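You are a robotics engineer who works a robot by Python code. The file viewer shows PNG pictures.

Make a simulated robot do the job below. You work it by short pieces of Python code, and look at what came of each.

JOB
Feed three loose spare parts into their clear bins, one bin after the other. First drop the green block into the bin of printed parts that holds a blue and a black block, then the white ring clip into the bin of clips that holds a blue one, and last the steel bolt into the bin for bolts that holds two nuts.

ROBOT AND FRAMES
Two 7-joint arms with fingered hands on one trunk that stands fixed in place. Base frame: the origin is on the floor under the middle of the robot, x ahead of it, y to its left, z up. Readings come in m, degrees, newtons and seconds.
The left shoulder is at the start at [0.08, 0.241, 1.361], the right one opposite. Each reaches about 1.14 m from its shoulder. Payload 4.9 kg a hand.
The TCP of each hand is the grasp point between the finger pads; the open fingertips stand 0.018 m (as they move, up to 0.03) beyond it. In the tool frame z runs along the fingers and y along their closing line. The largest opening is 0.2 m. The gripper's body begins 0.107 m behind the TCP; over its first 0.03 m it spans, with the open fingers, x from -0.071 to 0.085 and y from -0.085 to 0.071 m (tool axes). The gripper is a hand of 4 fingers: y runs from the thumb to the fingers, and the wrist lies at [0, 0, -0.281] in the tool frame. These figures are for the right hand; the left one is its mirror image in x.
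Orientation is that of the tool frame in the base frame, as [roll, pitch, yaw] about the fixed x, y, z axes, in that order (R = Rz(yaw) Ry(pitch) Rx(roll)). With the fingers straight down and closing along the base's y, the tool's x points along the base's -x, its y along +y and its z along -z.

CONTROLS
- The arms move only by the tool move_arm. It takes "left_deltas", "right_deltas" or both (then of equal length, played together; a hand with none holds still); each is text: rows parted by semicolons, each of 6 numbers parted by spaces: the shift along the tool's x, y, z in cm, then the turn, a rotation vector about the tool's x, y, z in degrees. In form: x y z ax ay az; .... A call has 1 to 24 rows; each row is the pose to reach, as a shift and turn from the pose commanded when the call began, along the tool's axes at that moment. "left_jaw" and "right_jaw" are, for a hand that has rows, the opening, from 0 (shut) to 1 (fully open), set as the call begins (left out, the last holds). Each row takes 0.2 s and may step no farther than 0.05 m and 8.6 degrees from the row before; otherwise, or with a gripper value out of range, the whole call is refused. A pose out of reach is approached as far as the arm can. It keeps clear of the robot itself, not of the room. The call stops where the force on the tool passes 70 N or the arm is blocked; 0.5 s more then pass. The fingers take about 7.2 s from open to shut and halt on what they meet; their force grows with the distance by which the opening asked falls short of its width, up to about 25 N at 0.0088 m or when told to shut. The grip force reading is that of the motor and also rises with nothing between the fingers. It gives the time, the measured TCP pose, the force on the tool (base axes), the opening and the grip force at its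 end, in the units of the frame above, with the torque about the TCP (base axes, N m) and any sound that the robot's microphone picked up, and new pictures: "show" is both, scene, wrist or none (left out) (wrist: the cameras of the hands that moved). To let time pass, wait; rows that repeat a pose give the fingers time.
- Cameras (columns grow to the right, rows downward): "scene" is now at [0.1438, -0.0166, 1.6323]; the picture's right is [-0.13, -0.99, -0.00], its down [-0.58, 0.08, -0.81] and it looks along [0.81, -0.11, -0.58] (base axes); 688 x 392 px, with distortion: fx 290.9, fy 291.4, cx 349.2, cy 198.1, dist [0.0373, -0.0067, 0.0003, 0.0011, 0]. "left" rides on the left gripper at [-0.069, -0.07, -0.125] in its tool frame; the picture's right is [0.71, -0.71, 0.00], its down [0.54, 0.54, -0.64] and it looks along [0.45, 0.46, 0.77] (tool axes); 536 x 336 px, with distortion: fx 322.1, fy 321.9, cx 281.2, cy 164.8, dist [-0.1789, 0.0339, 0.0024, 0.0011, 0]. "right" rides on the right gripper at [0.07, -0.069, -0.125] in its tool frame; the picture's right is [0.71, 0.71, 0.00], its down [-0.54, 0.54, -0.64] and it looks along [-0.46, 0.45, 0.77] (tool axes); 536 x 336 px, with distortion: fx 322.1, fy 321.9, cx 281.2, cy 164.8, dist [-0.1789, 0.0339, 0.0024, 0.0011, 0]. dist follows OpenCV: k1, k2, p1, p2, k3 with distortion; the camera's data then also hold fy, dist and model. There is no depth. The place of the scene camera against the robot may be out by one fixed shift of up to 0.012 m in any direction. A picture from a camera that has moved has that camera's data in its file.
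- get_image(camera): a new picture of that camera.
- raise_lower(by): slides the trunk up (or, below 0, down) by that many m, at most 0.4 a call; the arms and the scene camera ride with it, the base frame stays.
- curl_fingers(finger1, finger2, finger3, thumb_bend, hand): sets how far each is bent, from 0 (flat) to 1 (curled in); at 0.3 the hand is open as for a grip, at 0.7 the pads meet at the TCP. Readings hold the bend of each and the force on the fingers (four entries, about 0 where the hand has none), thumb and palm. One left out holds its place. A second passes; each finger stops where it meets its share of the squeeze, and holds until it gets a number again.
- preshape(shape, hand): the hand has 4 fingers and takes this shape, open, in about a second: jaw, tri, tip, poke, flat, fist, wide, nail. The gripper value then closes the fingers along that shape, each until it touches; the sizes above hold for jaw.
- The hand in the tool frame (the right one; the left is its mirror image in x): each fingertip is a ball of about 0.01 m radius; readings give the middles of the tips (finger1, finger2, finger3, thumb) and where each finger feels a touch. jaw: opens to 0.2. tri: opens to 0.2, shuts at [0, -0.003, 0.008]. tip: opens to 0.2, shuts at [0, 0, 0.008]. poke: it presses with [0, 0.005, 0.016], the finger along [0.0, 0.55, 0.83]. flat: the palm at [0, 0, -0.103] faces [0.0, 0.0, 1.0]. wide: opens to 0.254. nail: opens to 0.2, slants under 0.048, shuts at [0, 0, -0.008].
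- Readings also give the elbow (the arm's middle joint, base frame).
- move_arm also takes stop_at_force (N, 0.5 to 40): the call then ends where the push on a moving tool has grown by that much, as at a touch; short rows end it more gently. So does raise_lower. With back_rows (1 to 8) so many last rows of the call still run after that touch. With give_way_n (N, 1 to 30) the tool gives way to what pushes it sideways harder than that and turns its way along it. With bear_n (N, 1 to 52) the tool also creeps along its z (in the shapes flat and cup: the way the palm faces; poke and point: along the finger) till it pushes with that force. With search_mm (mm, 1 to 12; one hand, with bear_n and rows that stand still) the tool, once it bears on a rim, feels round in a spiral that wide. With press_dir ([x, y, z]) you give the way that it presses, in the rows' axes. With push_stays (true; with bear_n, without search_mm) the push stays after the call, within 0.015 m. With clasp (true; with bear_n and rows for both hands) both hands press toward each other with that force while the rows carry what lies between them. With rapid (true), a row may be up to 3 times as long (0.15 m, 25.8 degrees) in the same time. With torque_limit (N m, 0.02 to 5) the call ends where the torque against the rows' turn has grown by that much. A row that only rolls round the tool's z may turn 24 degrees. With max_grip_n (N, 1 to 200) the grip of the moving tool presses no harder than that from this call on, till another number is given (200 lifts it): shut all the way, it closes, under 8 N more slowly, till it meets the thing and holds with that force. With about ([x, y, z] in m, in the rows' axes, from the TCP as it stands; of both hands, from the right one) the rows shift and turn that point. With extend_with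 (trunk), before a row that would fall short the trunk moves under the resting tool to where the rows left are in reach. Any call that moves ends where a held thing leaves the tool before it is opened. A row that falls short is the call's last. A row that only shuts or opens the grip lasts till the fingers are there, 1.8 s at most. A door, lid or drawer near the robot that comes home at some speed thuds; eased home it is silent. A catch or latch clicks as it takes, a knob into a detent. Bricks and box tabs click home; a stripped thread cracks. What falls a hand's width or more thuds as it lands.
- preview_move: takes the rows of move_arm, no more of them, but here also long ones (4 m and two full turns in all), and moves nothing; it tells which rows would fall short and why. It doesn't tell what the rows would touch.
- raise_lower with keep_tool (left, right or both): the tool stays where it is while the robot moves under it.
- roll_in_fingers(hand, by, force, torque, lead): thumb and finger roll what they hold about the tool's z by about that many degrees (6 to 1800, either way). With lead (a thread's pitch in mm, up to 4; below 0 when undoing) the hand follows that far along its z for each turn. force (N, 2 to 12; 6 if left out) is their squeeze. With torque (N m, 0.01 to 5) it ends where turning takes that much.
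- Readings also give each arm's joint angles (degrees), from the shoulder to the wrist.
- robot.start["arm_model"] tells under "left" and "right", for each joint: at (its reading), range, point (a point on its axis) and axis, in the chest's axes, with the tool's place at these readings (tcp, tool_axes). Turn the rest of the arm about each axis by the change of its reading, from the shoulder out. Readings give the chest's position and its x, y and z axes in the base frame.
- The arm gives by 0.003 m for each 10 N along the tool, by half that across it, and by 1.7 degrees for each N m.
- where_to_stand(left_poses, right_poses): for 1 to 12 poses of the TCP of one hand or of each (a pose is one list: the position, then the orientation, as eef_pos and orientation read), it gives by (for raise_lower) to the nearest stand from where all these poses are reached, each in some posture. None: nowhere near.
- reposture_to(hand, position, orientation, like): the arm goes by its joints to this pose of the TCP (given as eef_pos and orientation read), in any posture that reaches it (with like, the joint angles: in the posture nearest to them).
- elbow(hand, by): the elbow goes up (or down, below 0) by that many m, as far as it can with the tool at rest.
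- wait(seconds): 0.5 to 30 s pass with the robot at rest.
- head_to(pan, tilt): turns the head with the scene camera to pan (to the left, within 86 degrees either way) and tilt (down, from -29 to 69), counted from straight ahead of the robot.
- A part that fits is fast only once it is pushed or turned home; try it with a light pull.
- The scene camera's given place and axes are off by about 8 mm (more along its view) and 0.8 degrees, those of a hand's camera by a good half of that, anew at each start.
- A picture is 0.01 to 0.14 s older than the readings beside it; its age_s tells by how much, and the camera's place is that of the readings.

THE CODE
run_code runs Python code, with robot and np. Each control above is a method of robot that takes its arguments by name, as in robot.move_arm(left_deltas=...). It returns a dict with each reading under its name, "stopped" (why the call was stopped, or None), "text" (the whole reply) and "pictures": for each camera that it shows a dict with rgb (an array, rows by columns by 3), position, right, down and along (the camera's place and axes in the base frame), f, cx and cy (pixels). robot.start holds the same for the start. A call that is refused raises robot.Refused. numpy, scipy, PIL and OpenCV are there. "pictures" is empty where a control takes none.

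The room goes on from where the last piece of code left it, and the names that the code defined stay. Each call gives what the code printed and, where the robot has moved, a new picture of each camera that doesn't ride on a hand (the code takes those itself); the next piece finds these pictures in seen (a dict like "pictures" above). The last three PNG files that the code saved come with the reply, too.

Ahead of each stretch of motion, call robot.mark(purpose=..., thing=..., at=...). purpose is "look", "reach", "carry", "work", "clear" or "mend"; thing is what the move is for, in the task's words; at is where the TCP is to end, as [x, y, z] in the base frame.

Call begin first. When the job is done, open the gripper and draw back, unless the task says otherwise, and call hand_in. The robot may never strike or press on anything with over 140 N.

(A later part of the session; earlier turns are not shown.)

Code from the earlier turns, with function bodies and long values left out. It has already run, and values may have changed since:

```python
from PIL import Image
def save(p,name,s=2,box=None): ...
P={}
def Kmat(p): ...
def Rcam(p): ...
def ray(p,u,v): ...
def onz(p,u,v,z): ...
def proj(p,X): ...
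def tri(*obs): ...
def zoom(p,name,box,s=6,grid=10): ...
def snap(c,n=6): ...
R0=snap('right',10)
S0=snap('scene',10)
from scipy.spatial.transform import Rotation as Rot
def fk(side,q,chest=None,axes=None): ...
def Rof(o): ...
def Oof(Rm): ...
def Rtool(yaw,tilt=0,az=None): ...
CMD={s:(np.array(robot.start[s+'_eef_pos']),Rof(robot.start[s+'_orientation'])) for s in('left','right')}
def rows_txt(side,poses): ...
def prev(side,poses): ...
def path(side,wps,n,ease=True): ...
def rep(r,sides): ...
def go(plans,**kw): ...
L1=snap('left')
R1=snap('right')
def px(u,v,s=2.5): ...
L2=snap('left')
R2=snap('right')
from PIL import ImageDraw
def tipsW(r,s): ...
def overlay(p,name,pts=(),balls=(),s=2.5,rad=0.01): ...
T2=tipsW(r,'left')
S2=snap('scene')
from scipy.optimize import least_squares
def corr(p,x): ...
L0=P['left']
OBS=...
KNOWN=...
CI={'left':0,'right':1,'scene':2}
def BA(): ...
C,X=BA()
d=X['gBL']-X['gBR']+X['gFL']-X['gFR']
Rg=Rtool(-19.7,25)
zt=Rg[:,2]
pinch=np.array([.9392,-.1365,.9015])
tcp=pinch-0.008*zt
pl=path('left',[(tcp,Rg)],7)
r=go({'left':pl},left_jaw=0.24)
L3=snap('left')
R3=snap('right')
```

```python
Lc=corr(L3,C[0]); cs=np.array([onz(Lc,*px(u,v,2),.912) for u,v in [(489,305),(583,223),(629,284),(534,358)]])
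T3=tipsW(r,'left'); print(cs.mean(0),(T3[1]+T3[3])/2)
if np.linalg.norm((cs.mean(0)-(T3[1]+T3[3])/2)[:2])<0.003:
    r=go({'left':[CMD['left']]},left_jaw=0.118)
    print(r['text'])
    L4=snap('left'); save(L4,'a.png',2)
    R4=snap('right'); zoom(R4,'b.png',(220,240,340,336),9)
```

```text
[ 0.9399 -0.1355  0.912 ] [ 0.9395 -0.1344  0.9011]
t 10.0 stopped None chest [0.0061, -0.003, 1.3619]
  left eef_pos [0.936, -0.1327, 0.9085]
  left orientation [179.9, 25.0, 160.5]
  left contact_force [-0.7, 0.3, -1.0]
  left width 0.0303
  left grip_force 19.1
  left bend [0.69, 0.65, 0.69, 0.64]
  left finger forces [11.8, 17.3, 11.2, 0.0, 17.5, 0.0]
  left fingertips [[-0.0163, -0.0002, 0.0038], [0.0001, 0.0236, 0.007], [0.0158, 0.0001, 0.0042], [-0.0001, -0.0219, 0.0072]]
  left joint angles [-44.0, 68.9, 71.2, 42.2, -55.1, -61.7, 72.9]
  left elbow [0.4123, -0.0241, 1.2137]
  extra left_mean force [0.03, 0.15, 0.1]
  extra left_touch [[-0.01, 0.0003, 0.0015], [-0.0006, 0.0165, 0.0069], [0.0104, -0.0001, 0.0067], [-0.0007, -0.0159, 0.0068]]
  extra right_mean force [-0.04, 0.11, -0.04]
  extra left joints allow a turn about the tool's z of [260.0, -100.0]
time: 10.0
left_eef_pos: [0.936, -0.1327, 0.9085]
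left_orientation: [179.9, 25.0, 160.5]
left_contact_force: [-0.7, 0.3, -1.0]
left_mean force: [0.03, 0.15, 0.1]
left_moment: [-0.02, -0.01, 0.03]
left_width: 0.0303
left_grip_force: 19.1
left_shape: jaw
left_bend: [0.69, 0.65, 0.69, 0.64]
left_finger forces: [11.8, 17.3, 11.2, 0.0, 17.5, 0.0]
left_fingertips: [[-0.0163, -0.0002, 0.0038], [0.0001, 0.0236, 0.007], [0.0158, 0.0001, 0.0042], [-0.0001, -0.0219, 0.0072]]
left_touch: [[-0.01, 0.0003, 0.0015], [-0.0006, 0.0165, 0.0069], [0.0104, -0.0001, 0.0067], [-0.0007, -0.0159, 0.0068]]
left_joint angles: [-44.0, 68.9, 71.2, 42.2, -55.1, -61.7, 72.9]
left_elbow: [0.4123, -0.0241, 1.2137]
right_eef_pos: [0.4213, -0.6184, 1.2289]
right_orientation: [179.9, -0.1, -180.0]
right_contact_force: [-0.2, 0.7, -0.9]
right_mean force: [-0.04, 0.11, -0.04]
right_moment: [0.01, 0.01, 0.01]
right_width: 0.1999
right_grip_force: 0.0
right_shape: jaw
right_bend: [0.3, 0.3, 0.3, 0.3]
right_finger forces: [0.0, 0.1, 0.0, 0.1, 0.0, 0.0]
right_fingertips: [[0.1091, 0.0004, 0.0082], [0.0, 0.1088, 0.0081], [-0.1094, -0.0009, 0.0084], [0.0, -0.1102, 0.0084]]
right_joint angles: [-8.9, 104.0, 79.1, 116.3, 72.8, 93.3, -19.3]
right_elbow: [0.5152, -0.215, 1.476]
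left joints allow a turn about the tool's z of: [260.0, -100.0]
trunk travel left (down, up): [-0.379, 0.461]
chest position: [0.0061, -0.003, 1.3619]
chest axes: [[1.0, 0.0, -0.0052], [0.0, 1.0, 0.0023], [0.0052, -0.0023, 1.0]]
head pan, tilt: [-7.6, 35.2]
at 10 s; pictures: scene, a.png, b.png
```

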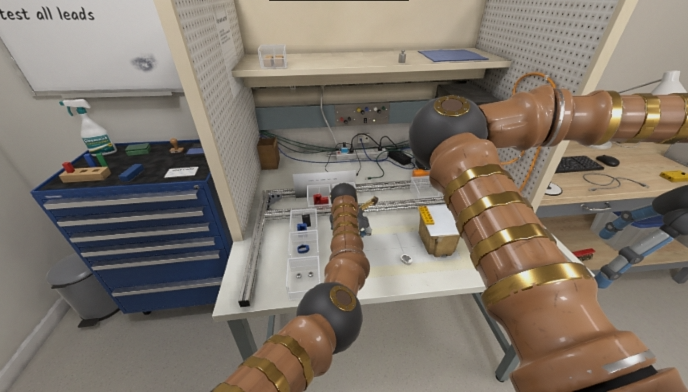

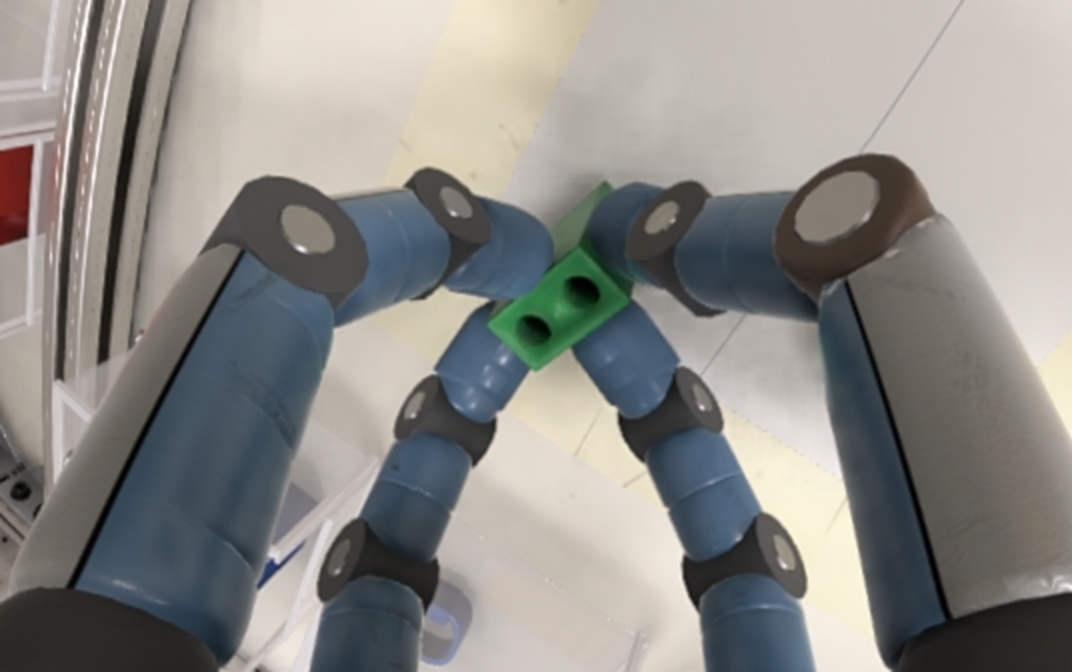

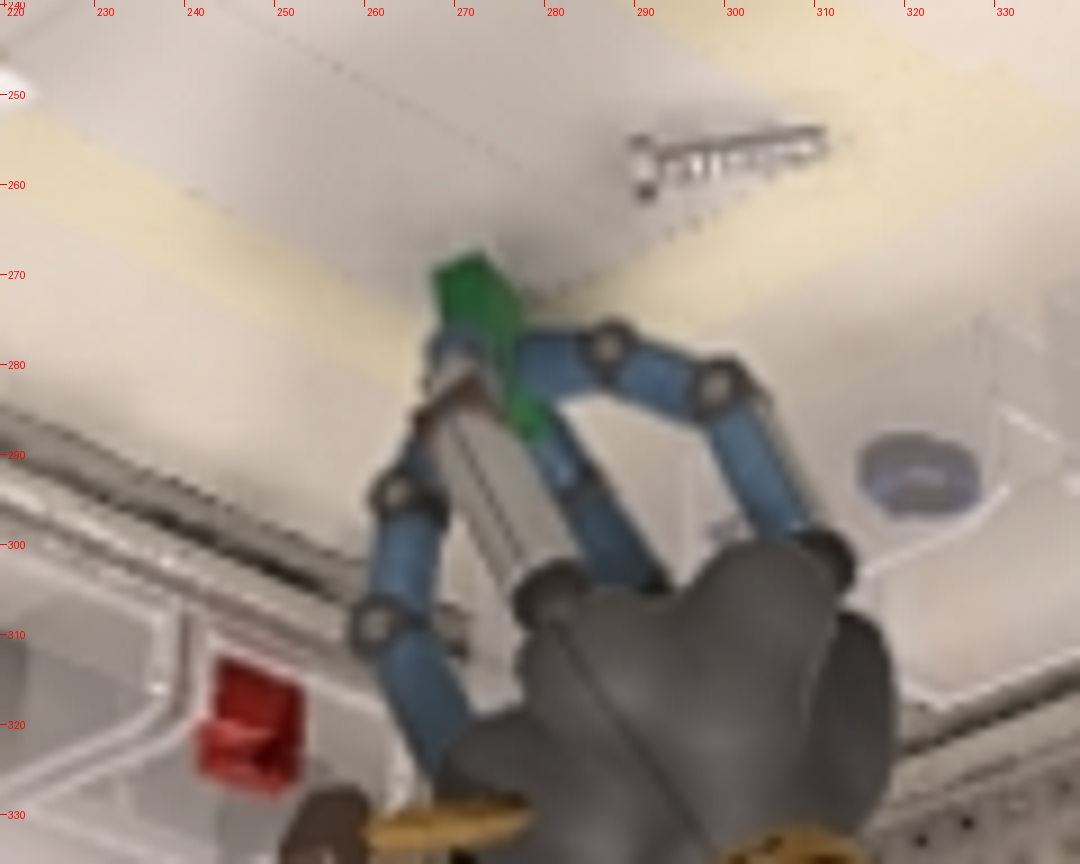

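```python
r4=r
def boxpts(a=.018,b=.031,h=.051):
    return {'tBL':[a/2,b/2,h/2],'tBR':[a/2,-b/2,h/2],'tFR':[-a/2,-b/2,h/2],'tFL':[-a/2,b/2,h/2],'bBR':[a/2,-b/2,-h/2],'bFR':[-a/2,-b/2,-h/2],'bBL':[a/2,b/2,-h/2],'bFL':[-a/2,b/2,-h/2]}
BP=boxpts()
def fitbox(obs,x0):
    def res(x):
        Rm=Rot.from_rotvec(x[3:]).as_matrix()
        return np.concatenate([proj(p,x[:3]+Rm@BP[k])[0]-[u,v] for p,k,u,v in obs])
    s=least_squares(res,x0); print('res',s.fun.round(1)); return s.x[:3],Rot.from_rotvec(s.x[3:]).as_matrix()
Lc=corr(L4,C[0]); Rc=corr(R4,C[1])
cB,RB=fitbox([(Lc,k,*px(u,v,2)) for k,u,v in [('tBL',487,322),('tBR',578,247),('tFR',630,299),('tFL',535,370),('bBR',607,180)]]+[(Rc,'bBR',267.2,269.6),(Rc,'bFR',272.7,267.2)],[.94,-.136,.887,0,-.2,-.34])
print(cB,Oof(RB))
Rt=Rof(r4['left_orientation']); cBt=Rt.T@(cB-r4['left_eef_pos']); RBt=Rt.T@RB; print(cBt)
for t in (23,25,27):
  for yaw in (-5,):
    Rd=Rtool(yaw,t,-7); tc=np.array([1.031,.042,.925])-Rd@cBt
    print(t,tc,Oof(Rd@RBt),prev('left',[([.936,-.13,.99],Rg),(tc+[0,0,.05],Rd),(tc,Rd)]))
```

```text
res [-0.2 -0.7 -0.5 -0.7  0.   1.4  1.1 -0.1 -0.4  0.1  0.1  0.2  0.3  0.2]
[ 0.9422 -0.1342  0.8879] [ -0.5304 -10.5072 -20.131 ]
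[0.0029 0.0006 0.0213]
23 [1.0254 0.0422 0.9458] [-1.4359 -8.5039 -5.6948] left hand would fall short: row 3 (row 3: the arm is stretched; short by 0.012 m and 0.0 degrees; the last pose is in reach with the trunk moved by -0.05 m; with extend_with the robot looks for a place from which the rows are in reach)
left fingertips at the last pose, as now bent (base frame): [[1.042, 0.043, 0.949], [1.029, 0.067, 0.94], [1.011, 0.045, 0.936], [1.025, 0.022, 0.94]]
25 [1.0247 0.0423 0.9456] [ -1.4822 -10.5033  -5.6871] every row is in reach
left fingertips at the last pose, as now bent (base frame): [[1.041, 0.043, 0.95], [1.029, 0.067, 0.939], [1.011, 0.045, 0.936], [1.025, 0.022, 0.94]]
27 [1.0239 0.0424 0.9454] [ -1.5291 -12.5028  -5.6777] every row is in reach
left fingertips at the last pose, as now bent (base frame): [[1.04, 0.043, 0.95], [1.028, 0.067, 0.939], [1.011, 0.045, 0.935], [1.024, 0.022, 0.94]]
at 10 s; pictures: scene
```

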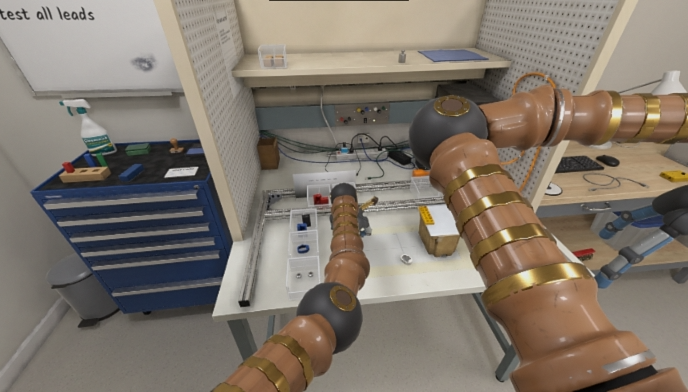

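```python
Rd=Rtool(-3,25,-6); tc=np.array([1.031,.042,.925])-Rd@cBt
robot.mark(purpose='carry',thing='green block',at=tc.tolist())
pl=path('left',[([.937,-.131,.96],Rg),([.965,-.07,1.008],Rtool(-14,25,-15)),([1.01,.015,1.006],Rtool(-5,25,-8)),(tc+[0,0,.04],Rd)],20)
print(prev('left',pl))
r=go({'left':pl}); r5=r
L5=snap('left'); save(L5,'a.png',2.5)
R5=snap('right'); zoom(R5,'b.png',(240,260,360,336),9)
S5=snap('scene'); zoom(S5,'c.png',(260,170,350,260),9)
```

```text
every row is in reach
left fingertips at the last pose, as now bent (base frame): [[1.041, 0.043, 0.99], [1.028, 0.067, 0.979], [1.011, 0.045, 0.976], [1.025, 0.022, 0.98]]
t 15.3 stopped None chest [0.0069, -0.0028, 1.3607]
  left eef_pos [1.0242, 0.0441, 0.9851]
  left orientation [-178.8, 24.8, 177.2]
  left contact_force [0.2, 0.5, -0.2]
  left width 0.0302
  left grip_force 18.0
  left bend [0.69, 0.65, 0.69, 0.64]
  left finger forces [9.4, 16.2, 9.6, 0.0, 16.1, 0.1]
  left fingertips [[-0.0162, 0.0007, 0.0042], [0.001, 0.0231, 0.0077], [0.0173, -0.0002, 0.004], [-0.0001, -0.0228, 0.0068]]
  left joint angles [-27.6, 76.0, 68.9, 33.3, -60.6, -64.5, 82.7]
  left elbow [0.4845, 0.0727, 1.2653]
  extra left_touch [[-0.0096, 0.0004, 0.0019], [0.0016, 0.0155, 0.0069], [0.0108, 0.0004, 0.0059], [0.0008, -0.0161, 0.0059]]
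  extra left joints allow a turn about the tool's z of [260.0, -90.0]
at 15 s; pictures: scene, a.png, b.png, c.png
```

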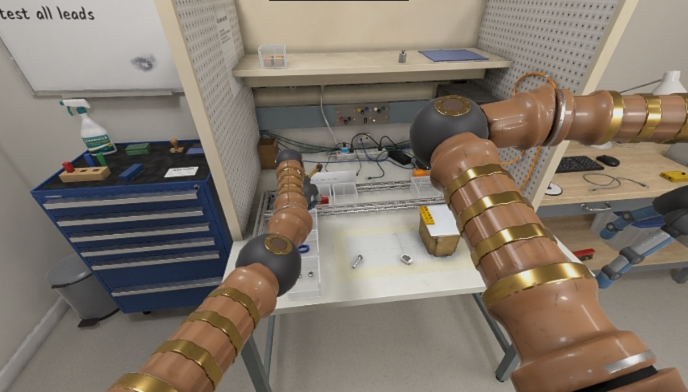

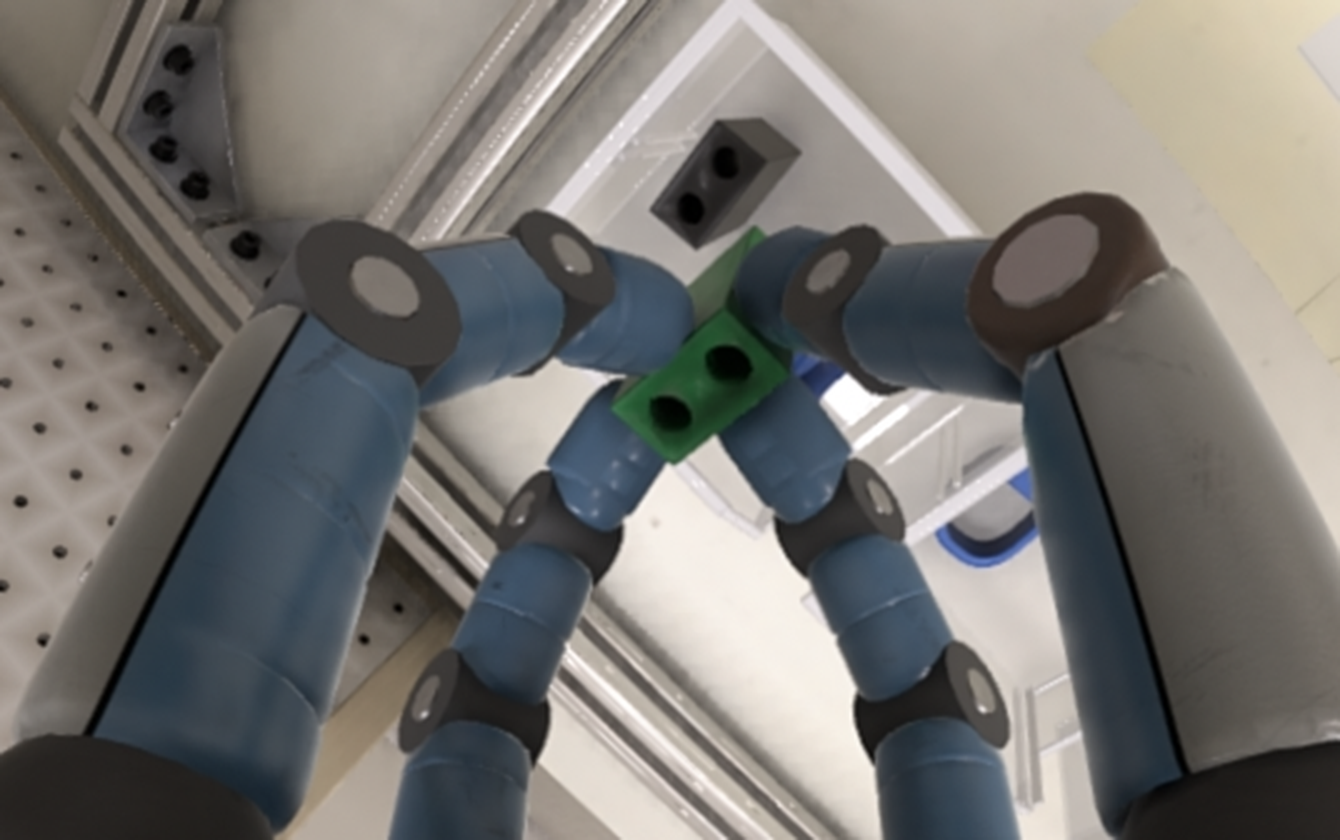

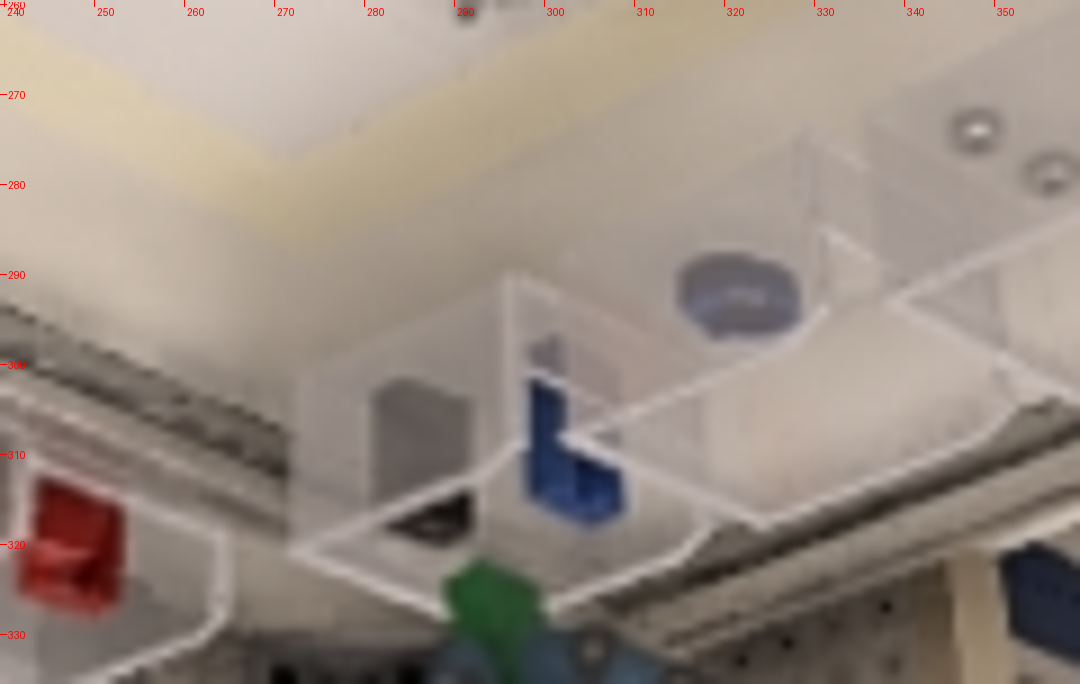

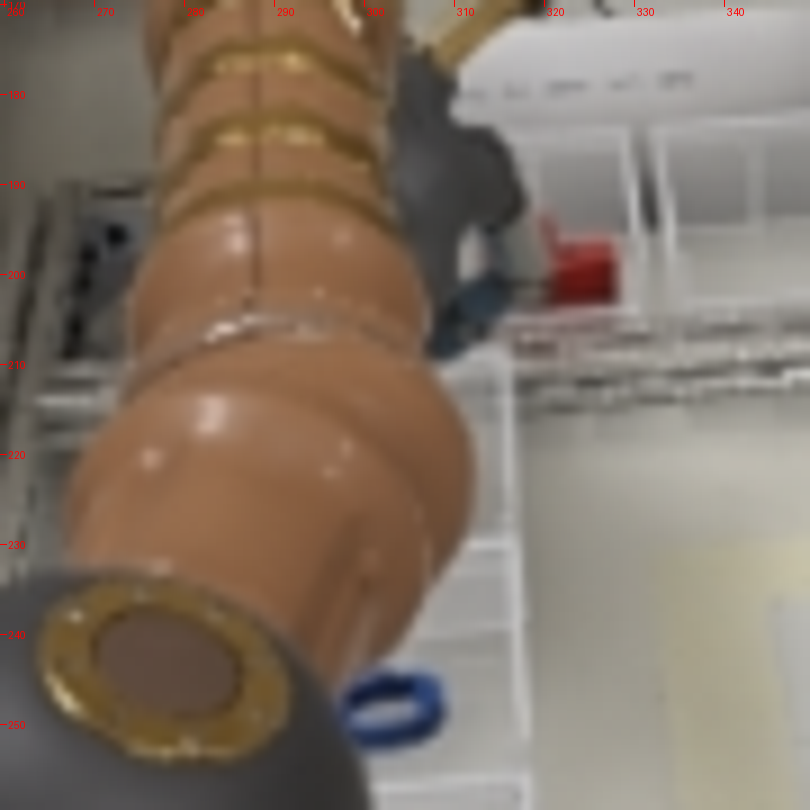

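```python
Lc=corr(L5,C[0]); Rc=corr(R5,C[1])
print('black top',[onz(Lc,*px(u,v),.914) for u,v in [(650,209),(716,119),(762,160),(696,249)]])
print('black base',[onz(Lc,*px(u,v),.863) for u,v in [(762,117),(802,152)]])
print('rim BR',onz(Lc,*px(740,8),.93),'rim R',onz(Lc,*px(965,232),.93),'rim FL',onz(Lc,*px(757,533),.93), 'rim L',onz(Lc,*px(690,478),.93))
cB,RB=fitbox([(Lc,k,*px(u,v)) for k,u,v in [('tBL',610,406),('tBR',724,308),('tFR',789,374),('tFL',672,465),('bBR',759,226)]]+[(Rc,'bBR',288.8,324.5),(Rc,'bFR',293.5,321.5)],[1.03,.04,.96,0,-.2,0])
print(cB,Oof(RB), np.array(r5['left_eef_pos'])+Rof(r5['left_orientation'])@cBt)
for k in BP: print(k,cB+RB@BP[k])
# finger joints in the tool frame, from the two views at the grasp
Rt=Rof(r4['left_orientation']); Lc4=corr(L4,C[0]); Rc4=corr(R4,C[1])
for n,l,rr in [('f3 distal',(699,411),(287,277.6)),('f3 mid',(805,567),(299,282.3)),('f1 distal',(455,203),(263.5,294.3)),('f1 mid',(307,232),(261.2,308.8))]:
    Xw,e=tri((Lc4,*px(*l,2)),(Rc4,*rr)); print(n,Rt.T@(Xw-r4['left_eef_pos']),e)
```

```text
black top [array([1.0678, 0.0533, 0.914 ]), array([1.0713, 0.0223, 0.914 ]), array([1.0548, 0.021 , 0.914 ]), array([1.0506, 0.0516, 0.914 ])]
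black base [array([1.0707, 0.0212, 0.863 ]), array([1.0534, 0.0197, 0.863 ])]
rim BR [ 1.0825 -0.004   0.93  ] rim R [ 1.0068 -0.0061  0.93  ] rim FL [0.98   0.0913 0.93  ] rim L [1.0048 0.0947 0.93  ]
res [-0.1 -1.  -0.7 -0.4  0.4  1.2  0.9  0.  -0.4  0.2  0.2 -0.1 -0.2  0.4]
[1.0287 0.0434 0.9668] [ -1.4954 -10.0174  -2.8763] [1.0305 0.0439 0.9645]
tBL [1.034  0.0594 0.9931]
tBR [1.0323 0.0284 0.9939]
tFR [1.0146 0.0293 0.9908]
tFL [1.0163 0.0602 0.99  ]
bBR [1.0411 0.0266 0.9437]
bFR [1.0234 0.0275 0.9406]
bBL [1.0428 0.0576 0.9429]
bFL [1.0251 0.0585 0.9398]
f3 distal [ 0.0389 -0.008  -0.0109] [0.0022, 0.0022]
f3 mid [ 0.0606 -0.0146 -0.0504] [0.0017, 0.0017]
f1 distal [-0.0404 -0.0082 -0.0094] [0.0001, 0.0001]
f1 mid [-0.0623 -0.0078 -0.0444] [0.0002, 0.0002]
at 15 s; pictures: none, as the robot has not moved
```

```python
tc=np.array([1.0262,.0425,.949])
robot.mark(purpose='carry',thing='green block',at=tc.tolist())
pl=path('left',[(tc,Rd)],6)
t=prev('left',pl); print(t)
if t.startswith('every'):
    r=go({'left':pl},stop_at_force=4)
    if not r['stopped']:
        R6=snap('right'); zoom(R6,'c.png',(240,260,360,336),9)
        robot.mark(purpose='clear',thing='green block',at=tc.tolist())
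        r=go({'left':[CMD['left']]},left_jaw=0.195)
        print([l for l in r['text'].split('\n') if 'sound' in l or 'hear' in l])
    L7=snap('left'); save(L7,'a.png',2.5)
    R7=snap('right'); zoom(R7,'b.png',(240,260,360,336),9)
```

```text
every row is in reach
left fingertips at the last pose, as now bent (base frame): [[1.041, 0.044, 0.953], [1.029, 0.067, 0.942], [1.012, 0.045, 0.939], [1.027, 0.021, 0.944]]
t 17.4 stopped None chest [0.0071, -0.0025, 1.3607]
  left eef_pos [1.0259, 0.0444, 0.9498]
  left orientation [-178.8, 24.8, 177.2]
  left contact_force [0.2, -0.3, -0.5]
  left width 0.0302
  left grip_force 19.0
  left bend [0.69, 0.66, 0.69, 0.64]
  left finger forces [11.6, 17.5, 11.2, 0.0, 17.4, 0.1]
  left fingertips [[-0.0162, 0.0007, 0.0042], [-0.0006, 0.0222, 0.0069], [0.0173, -0.0002, 0.004], [-0.0001, -0.0228, 0.0068]]
  left joint angles [-24.4, 74.7, 67.7, 26.2, -60.7, -60.6, 86.2]
  left elbow [0.4918, 0.0969, 1.2594]
  extra left_touch [[-0.0105, 0.0, 0.0025], [0.0001, 0.0165, 0.0067], [0.0097, -0.0002, 0.0055], [0.0003, -0.0153, 0.007]]
  extra left joints allow a turn about the tool's z of [260.0, -80.0]
t 19.7 stopped None chest [0.007, -0.0027, 1.3607]
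  left eef_pos [1.0251, 0.0431, 0.9502]
  left orientation [-178.7, 24.8, 177.1]
  left contact_force [0.1, 0.2, -0.3]
  left width 0.0398
  left grip_force 0.0
  left bend [0.62, 0.62, 0.62, 0.62]
  left finger forces [0.1, 0.1, 0.0, 0.1, 0.1, 0.0]
  left fingertips [[-0.0289, 0.0008, 0.0084], [-0.0006, 0.0291, 0.0075], [0.0294, 0.0, 0.0078], [-0.0006, -0.029, 0.0086]]
  left joint angles [-25.3, 74.3, 68.0, 28.3, -60.2, -61.1, 85.2]
  left elbow [0.4882, 0.0895, 1.2574]
  extra left_mean force [-0.09, 0.01, -0.11]
  extra right_mean force [0.08, 0.0, -0.23]
  extra left joints allow a turn about the tool's z of [260.0, -80.0]
[]
at 20 s; pictures: scene, c.png, a.png, b.png
```

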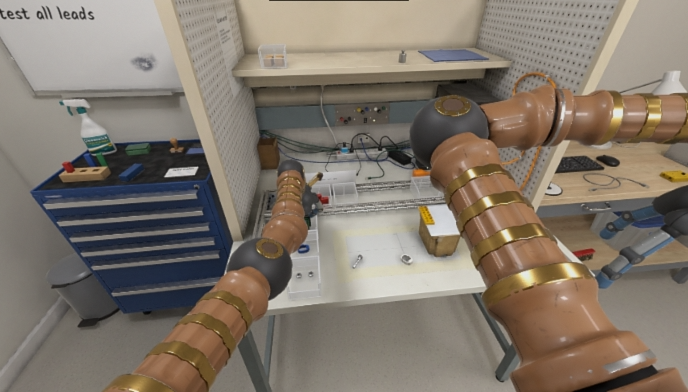

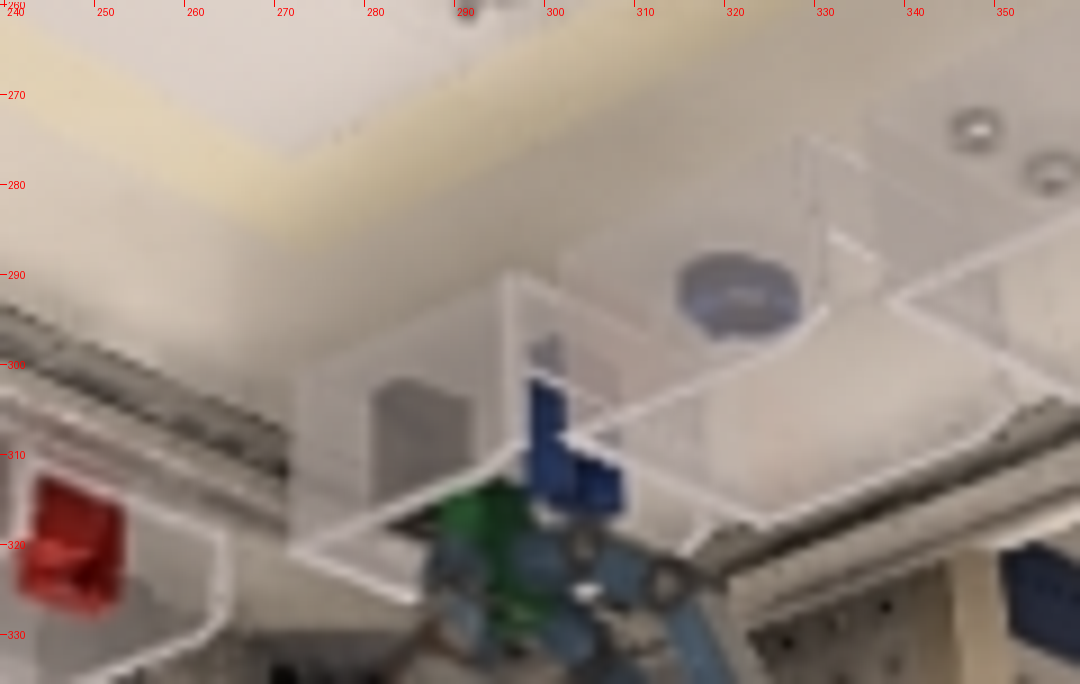

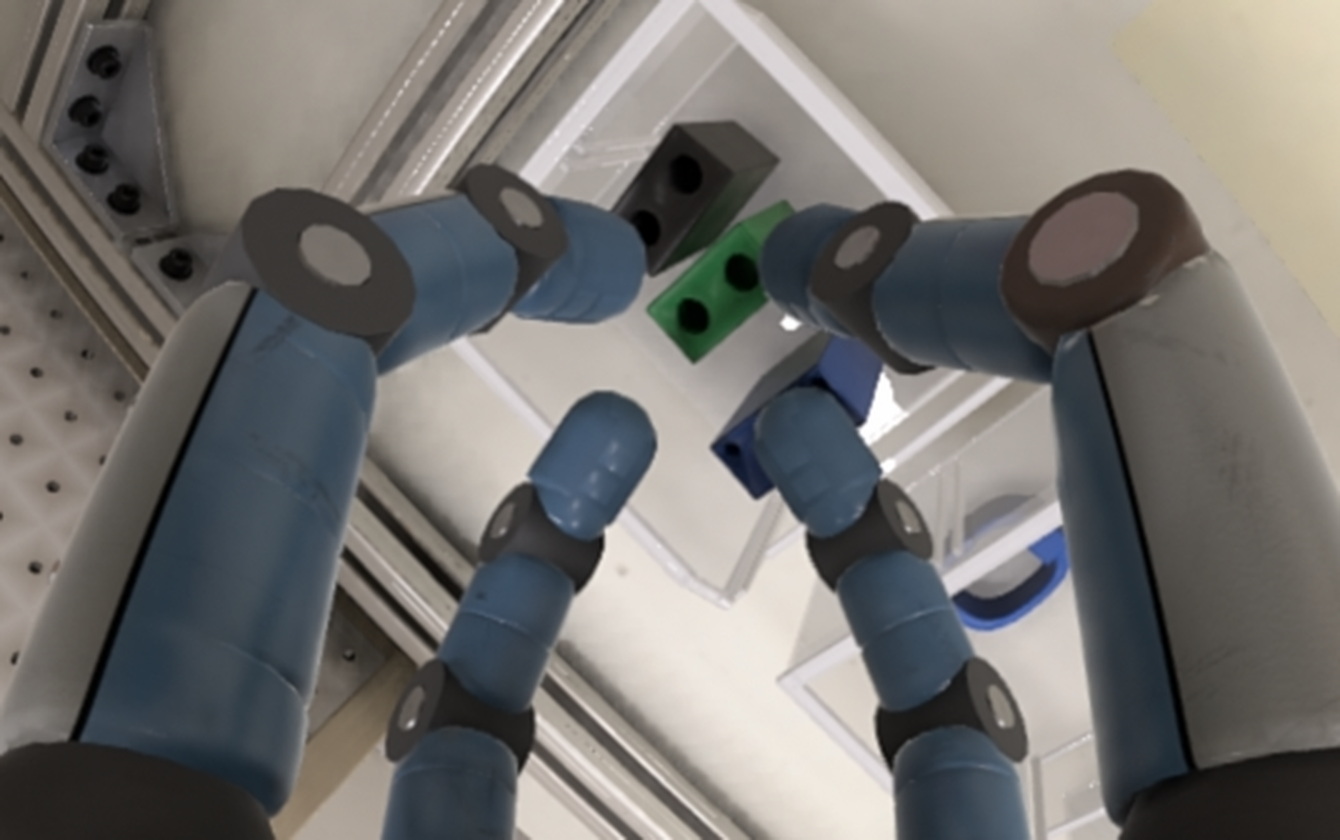

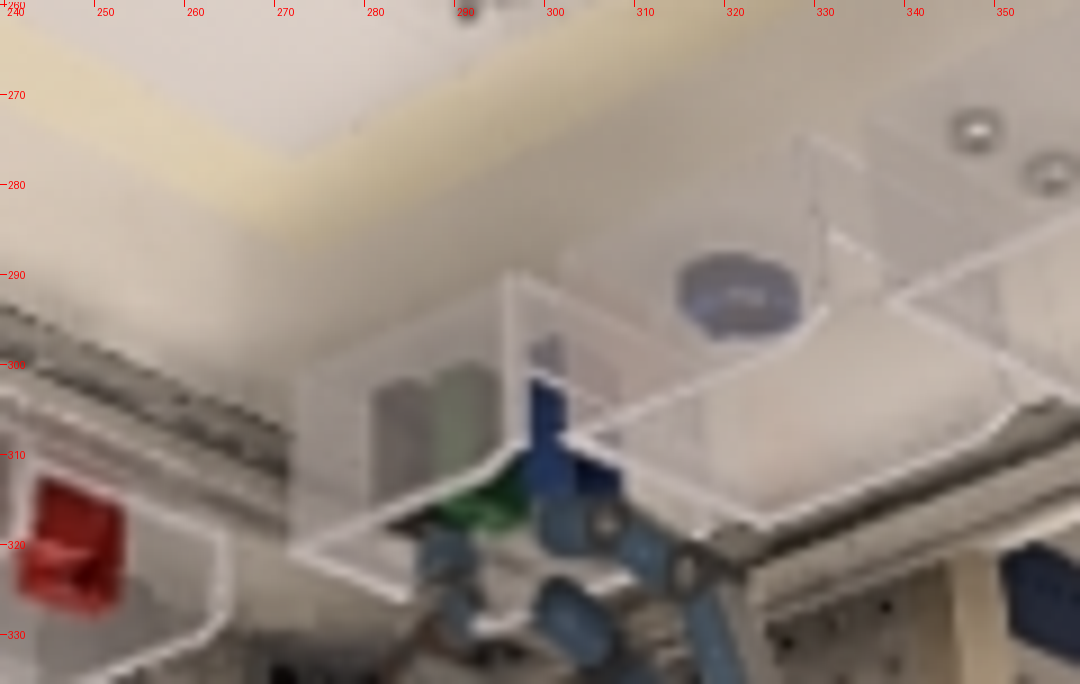

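```python
print('cabinet floor corners',onz(S0,125,313,0),onz(S0,215,310,0),'top',onz(S0,32,192,.95),onz(S0,190,181,.95))
park=[.58,.60,1.13]
pl=path('left',[([1.0,.045,1.01],Rd),([.88,.085,1.085],Rtool(0,22)),([.73,.30,1.12],Rtool(15,17)),(park,Rtool(33,12))],24)
t=prev('left',pl); print(t)
print(max(np.linalg.norm(np.diff([p for p,_ in pl],axis=0),axis=1)))
if t.startswith('every'):
    robot.mark(purpose='clear',thing='green block',at=park)
    r=go({'left':pl},left_jaw=0.9)
    S8=snap('scene',10); zoom(S8,'a.png',(270,190,470,305),7)
    R8=snap('right',10); zoom(R8,'b.png',(110,170,330,300),6)
```

```text
cabinet floor corners [1.3931 1.2072 0.    ] [1.3335 0.6701 0.    ] top [1.3046 1.1214 0.95  ] [1.3103 0.5277 0.95  ]
every row is in reach
left fingertips at the last pose, as now bent (base frame): [[0.603, 0.618, 1.128], [0.564, 0.627, 1.122], [0.556, 0.587, 1.116], [0.595, 0.578, 1.122]]
0.04645014785804786
t 25.8 stopped None chest [0.0078, 0.0003, 1.3602]
  left eef_pos [0.579, 0.601, 1.1296]
  left orientation [-179.7, 12.0, -146.8]
  left contact_force [-0.1, 0.5, -0.6]
  left width 0.1797
  left grip_force 0.1
  left bend [0.34, 0.34, 0.34, 0.35]
  left finger forces [0.1, 0.0, 0.1, 0.0, 0.1, 0.0]
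  left fingertips [[-0.0986, 0.0001, 0.0091], [0.0, 0.0999, 0.0075], [0.0991, 0.0003, 0.009], [-0.0004, -0.1003, 0.008]]
  left joint angles [-14.5, 81.5, 77.4, 111.5, -75.2, -99.2, 30.0]
  left elbow [0.5177, 0.1702, 1.3042]
  extra left joints allow a turn about the tool's z of [210.0, -140.0]
at 26 s; pictures: scene, a.png, b.png
```

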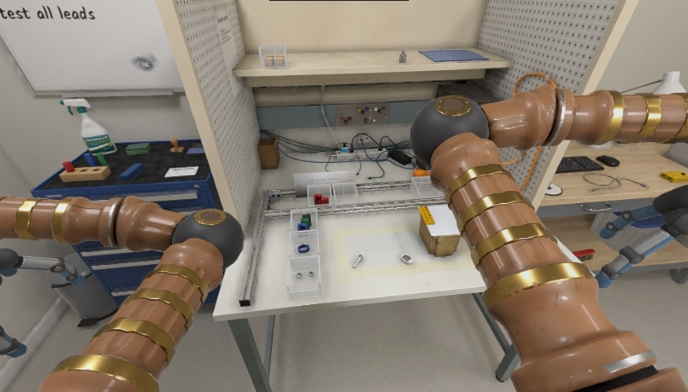

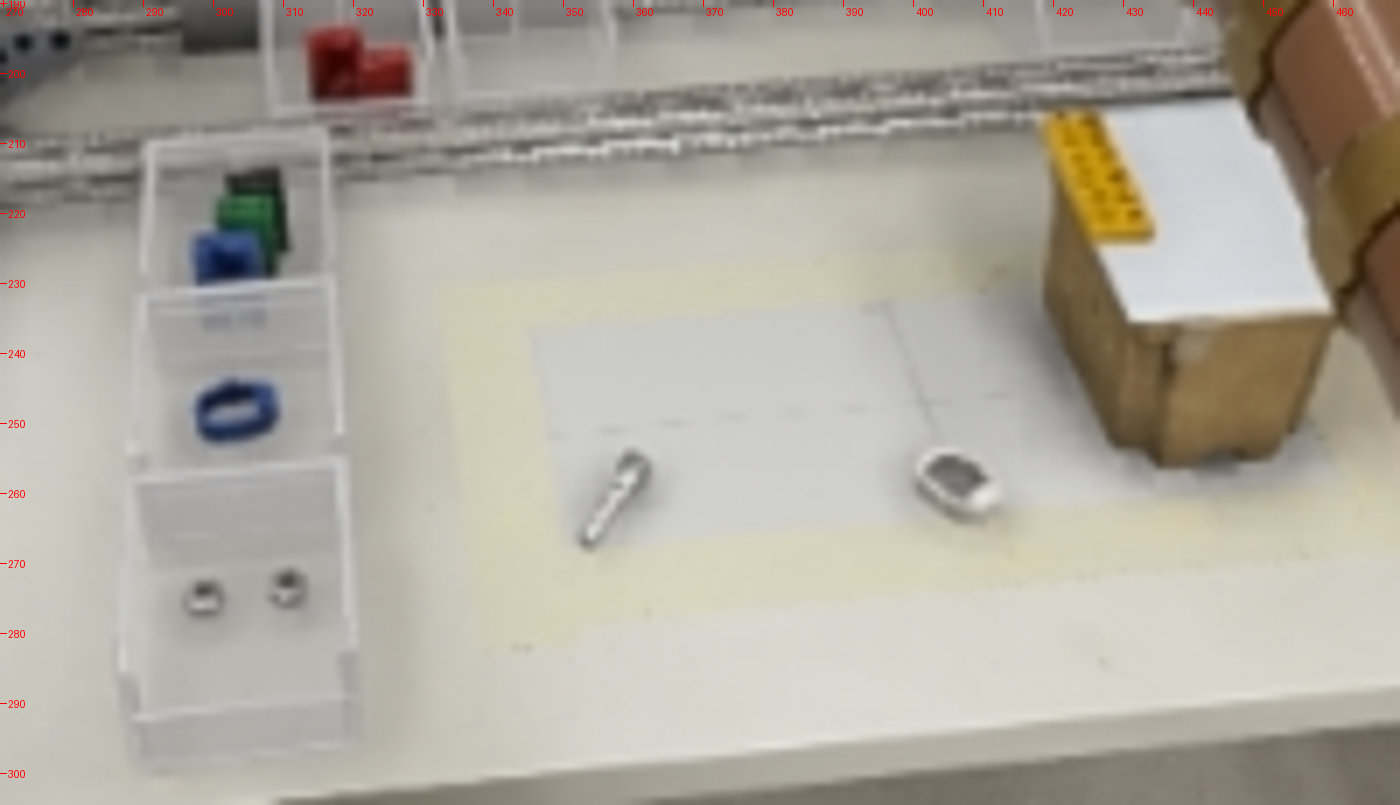

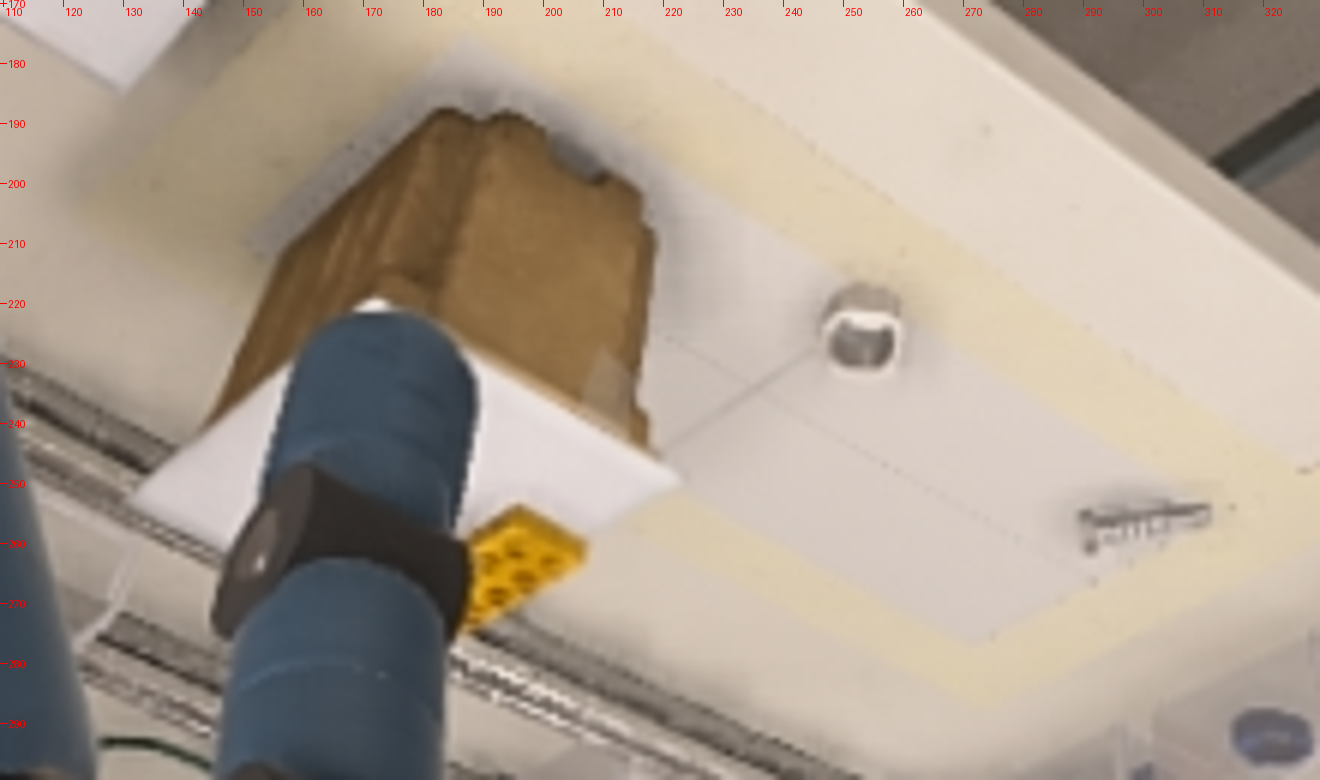

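```python
Sc=corr(S8,C[2]); Rc=corr(R8,C[1])
print('clip top',tri((Sc,406,258),(Rc,253.2,226.8)))
print('sheet FL',tri((Sc,430.7,235.3),(Rc,223,249.5)),'yellow',tri((Sc,425.5,222.5),(Rc,207.3,261.5)))
r8=r
print(prev('right',[([.79,-.305,1.02],Rtool(-48,4,0)),([.826,-.311,.88],Rtool(-52,0)),([.826,-.29,.98],Rtool(-52,0)),([.88,.045,.99],Rtool(-45,8,20)),([.88,.045,.93],Rtool(-45,8,20)),([.88,.045,.99],Rtool(-45,8,20)),([.835,-.137,.97],Rtool(-35)),([.835,-.137,.865],Rtool(-35)),([.835,-.137,.97],Rtool(-35)),([.76,.045,.97],Rtool(-45)),([.76,.045,.93],Rtool(-45))]))
pl=path('right',[([.66,-.40,1.13],Rtool(-30,4,10)),([.79,-.305,1.02],Rtool(-48,3,0))],24)
t=prev('right',pl); print(t)
if t.startswith('every'):
    robot.mark(purpose='reach',thing='white ring clip',at=[.826,-.311,.88])
    r=go({'right':pl},right_jaw=0.33); r9=r
    R9=snap('right'); overlay(corr(R9,C[1]),'a.png',balls=tipsW(r,'right'))
```

```text
clip top (array([ 0.828 , -0.3131,  0.87  ]), [0.0008, 0.0008])
sheet FL (array([ 0.8273, -0.3869,  0.9719]), [0.0016, 0.0016]) yellow (array([ 0.8826, -0.3874,  0.9788]), [0.0007, 0.0007])
right hand would fall short: row 10 (row 10: the arm would meet the other arm; short by 0.058 m and 3.0 degrees; another posture of the arm reaches the last pose; with extend_with the robot looks for a place from which the rows are in reach)
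right fingertips at the last pose, as now bent (base frame): [[0.683, 0.123, 0.923], [0.837, 0.123, 0.923], [0.837, -0.031, 0.923], [0.682, -0.032, 0.923]]
every row is in reach
right fingertips at the last pose, as now bent (base frame): [[0.717, -0.223, 1.01], [0.871, -0.231, 1.018], [0.863, -0.385, 1.018], [0.708, -0.378, 1.009]]
t 31.5 stopped None chest [0.0079, 0.0014, 1.3619]
  right eef_pos [0.7902, -0.3041, 1.0231]
  right orientation [177.6, 2.1, 131.9]
  right contact_force [0.7, 0.3, -0.3]
  right width 0.0651
  right grip_force 0.0
  right bend [0.57, 0.57, 0.57, 0.57]
  right finger forces [0.0, 0.0, 0.0, 0.0, 0.0, 0.0]
  right fingertips [[0.043, -0.0003, 0.0087], [-0.0009, 0.0433, 0.008], [-0.0434, 0.0004, 0.0078], [0.0001, -0.0425, 0.0083]]
  right joint angles [-35.0, 86.6, 93.1, 84.5, 95.8, 84.4, 88.1]
  right elbow [0.4701, -0.018, 1.3351]
  extra right joints allow a turn about the tool's z of [80.0, -270.0]
at 32 s; pictures: scene, a.png
```

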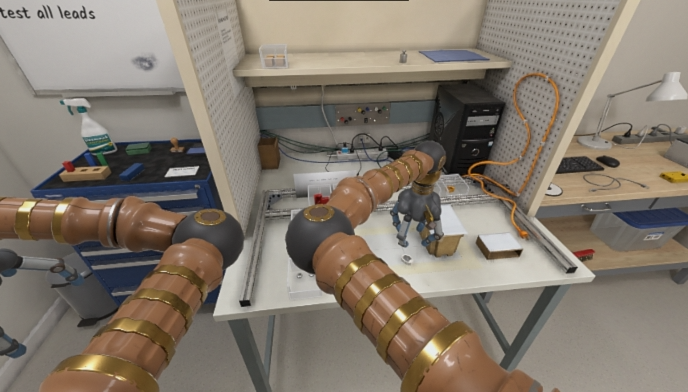

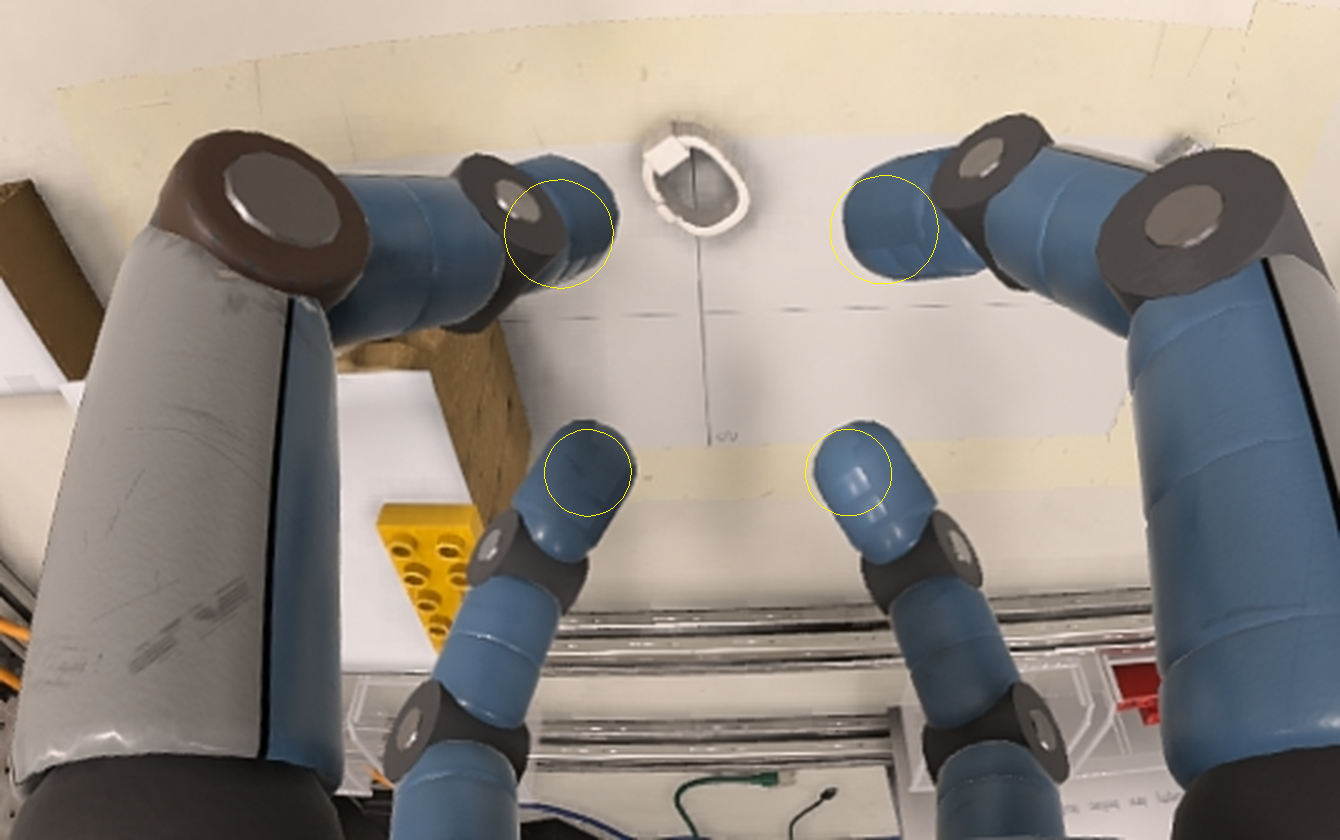

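```python
T9=tipsW(r9,'right'); S9=snap('scene',10)
KNOWN+=[('right',R9,T9[0],*px(896,226),1.2),('right',R9,T9[3],*px(564,222),1.2),('right',R9,T9[1],*px(857,466),1.2),('right',R9,T9[2],*px(590,466),1.2)]
OBS['sheetFL']=[('right',R9,*px(431,372)),('right',R8,223,249.5),('scene',S8,430.7,235.3)]
OBS['yelFR']=[('right',R9,*px(376,523)),('right',R8,195.5,256),('scene',S8,434.3,222)]
OBS['zero']=[('right',R9,*px(710,444)),('scene',S8,395.7,232.7)]
OBS['clipc']=[('right',R9,*px(695.5,185)),('right',R8,253.2,226.8),('scene',S8,406.2,258)]
OBS['tapeFR']=[('right',R9,*px(56,88)),('right',R0,*px(359,297,2))]
OBS['blackbFR'].append(('left',L5,*px(802,152))); OBS['blackBR'].append(('left',L5,*px(716,119))); OBS['blkBR'].append(('left',L5,*px(740,8)))
OBS['blkBL']=OBS['blkBL'][1:]
for k,(u,v) in zip(('gBL','gBR','gFR','gFL'),[(489,305),(583,223),(629,284),(534,358)]): OBS[k].append(('left',L3,*px(u,v,2)))
C,X=BA()
for n in X: print(n,X[n])
zoom(R9,'a.png',(240,40,320,110),13,5)
zoom(S9,'b.png',(370,160,480,280),8,10)
print(proj(corr(S9,C[2]),T9))
```

```text
rms 0.6076150337678571
[[-0.      0.      0.0043  0.0005 -0.0069  0.0055]
 [-0.0035  0.0022  0.0023 -0.0017 -0.0034 -0.0009]
 [ 0.0018 -0.008  -0.0176  0.0019 -0.0002 -0.004 ]]
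gBL [ 0.9524 -0.1253  0.915 ]
gBR [ 0.9424 -0.154   0.9118]
gFL [ 0.9366 -0.1185  0.9133]
gFR [ 0.9263 -0.1474  0.9115]
gbFR [ 0.9254 -0.1485  0.8612]
gbBR [ 0.9417 -0.1545  0.8611]
nut1 [0.8015 0.0268 0.8674]
nut2 [0.8007 0.0669 0.8682]
clipBR [ 0.9545 -0.0036  0.9268]
clipBL [0.9538 0.0937 0.9292]
boltBR [ 0.8229 -0.0037  0.9277]
boltBL [0.8238 0.0944 0.9297]
blkBL [1.0831 0.0943 0.9297]
blkBR [ 1.0827 -0.0034  0.928 ]
blueBR [1.0102 0.036  0.9188]
blueBL [1.0115 0.0694 0.9201]
blueFL [0.9952 0.072  0.9174]
bluebBR [1.0108 0.0364 0.8617]
blackbFR [1.0532 0.0204 0.8647]
blackBR [1.0706 0.0223 0.9166]
corner [0.692  0.3169 0.8617]
bolttip [ 0.8133 -0.1212  0.8661]
sheetFL [ 0.8254 -0.387   0.9735]
yelFR [ 0.8777 -0.4189  0.9838]
zero [ 0.9735 -0.3159  0.8603]
clipc [ 0.8255 -0.3137  0.873 ]
tapeFR [ 0.7609 -0.5642  0.8591]
[[404.8813 243.1018]
 [400.6595 228.8194]
 [418.9156 228.0429]
 [423.9785 242.0158]]
at 32 s; pictures: a.png, b.png
```

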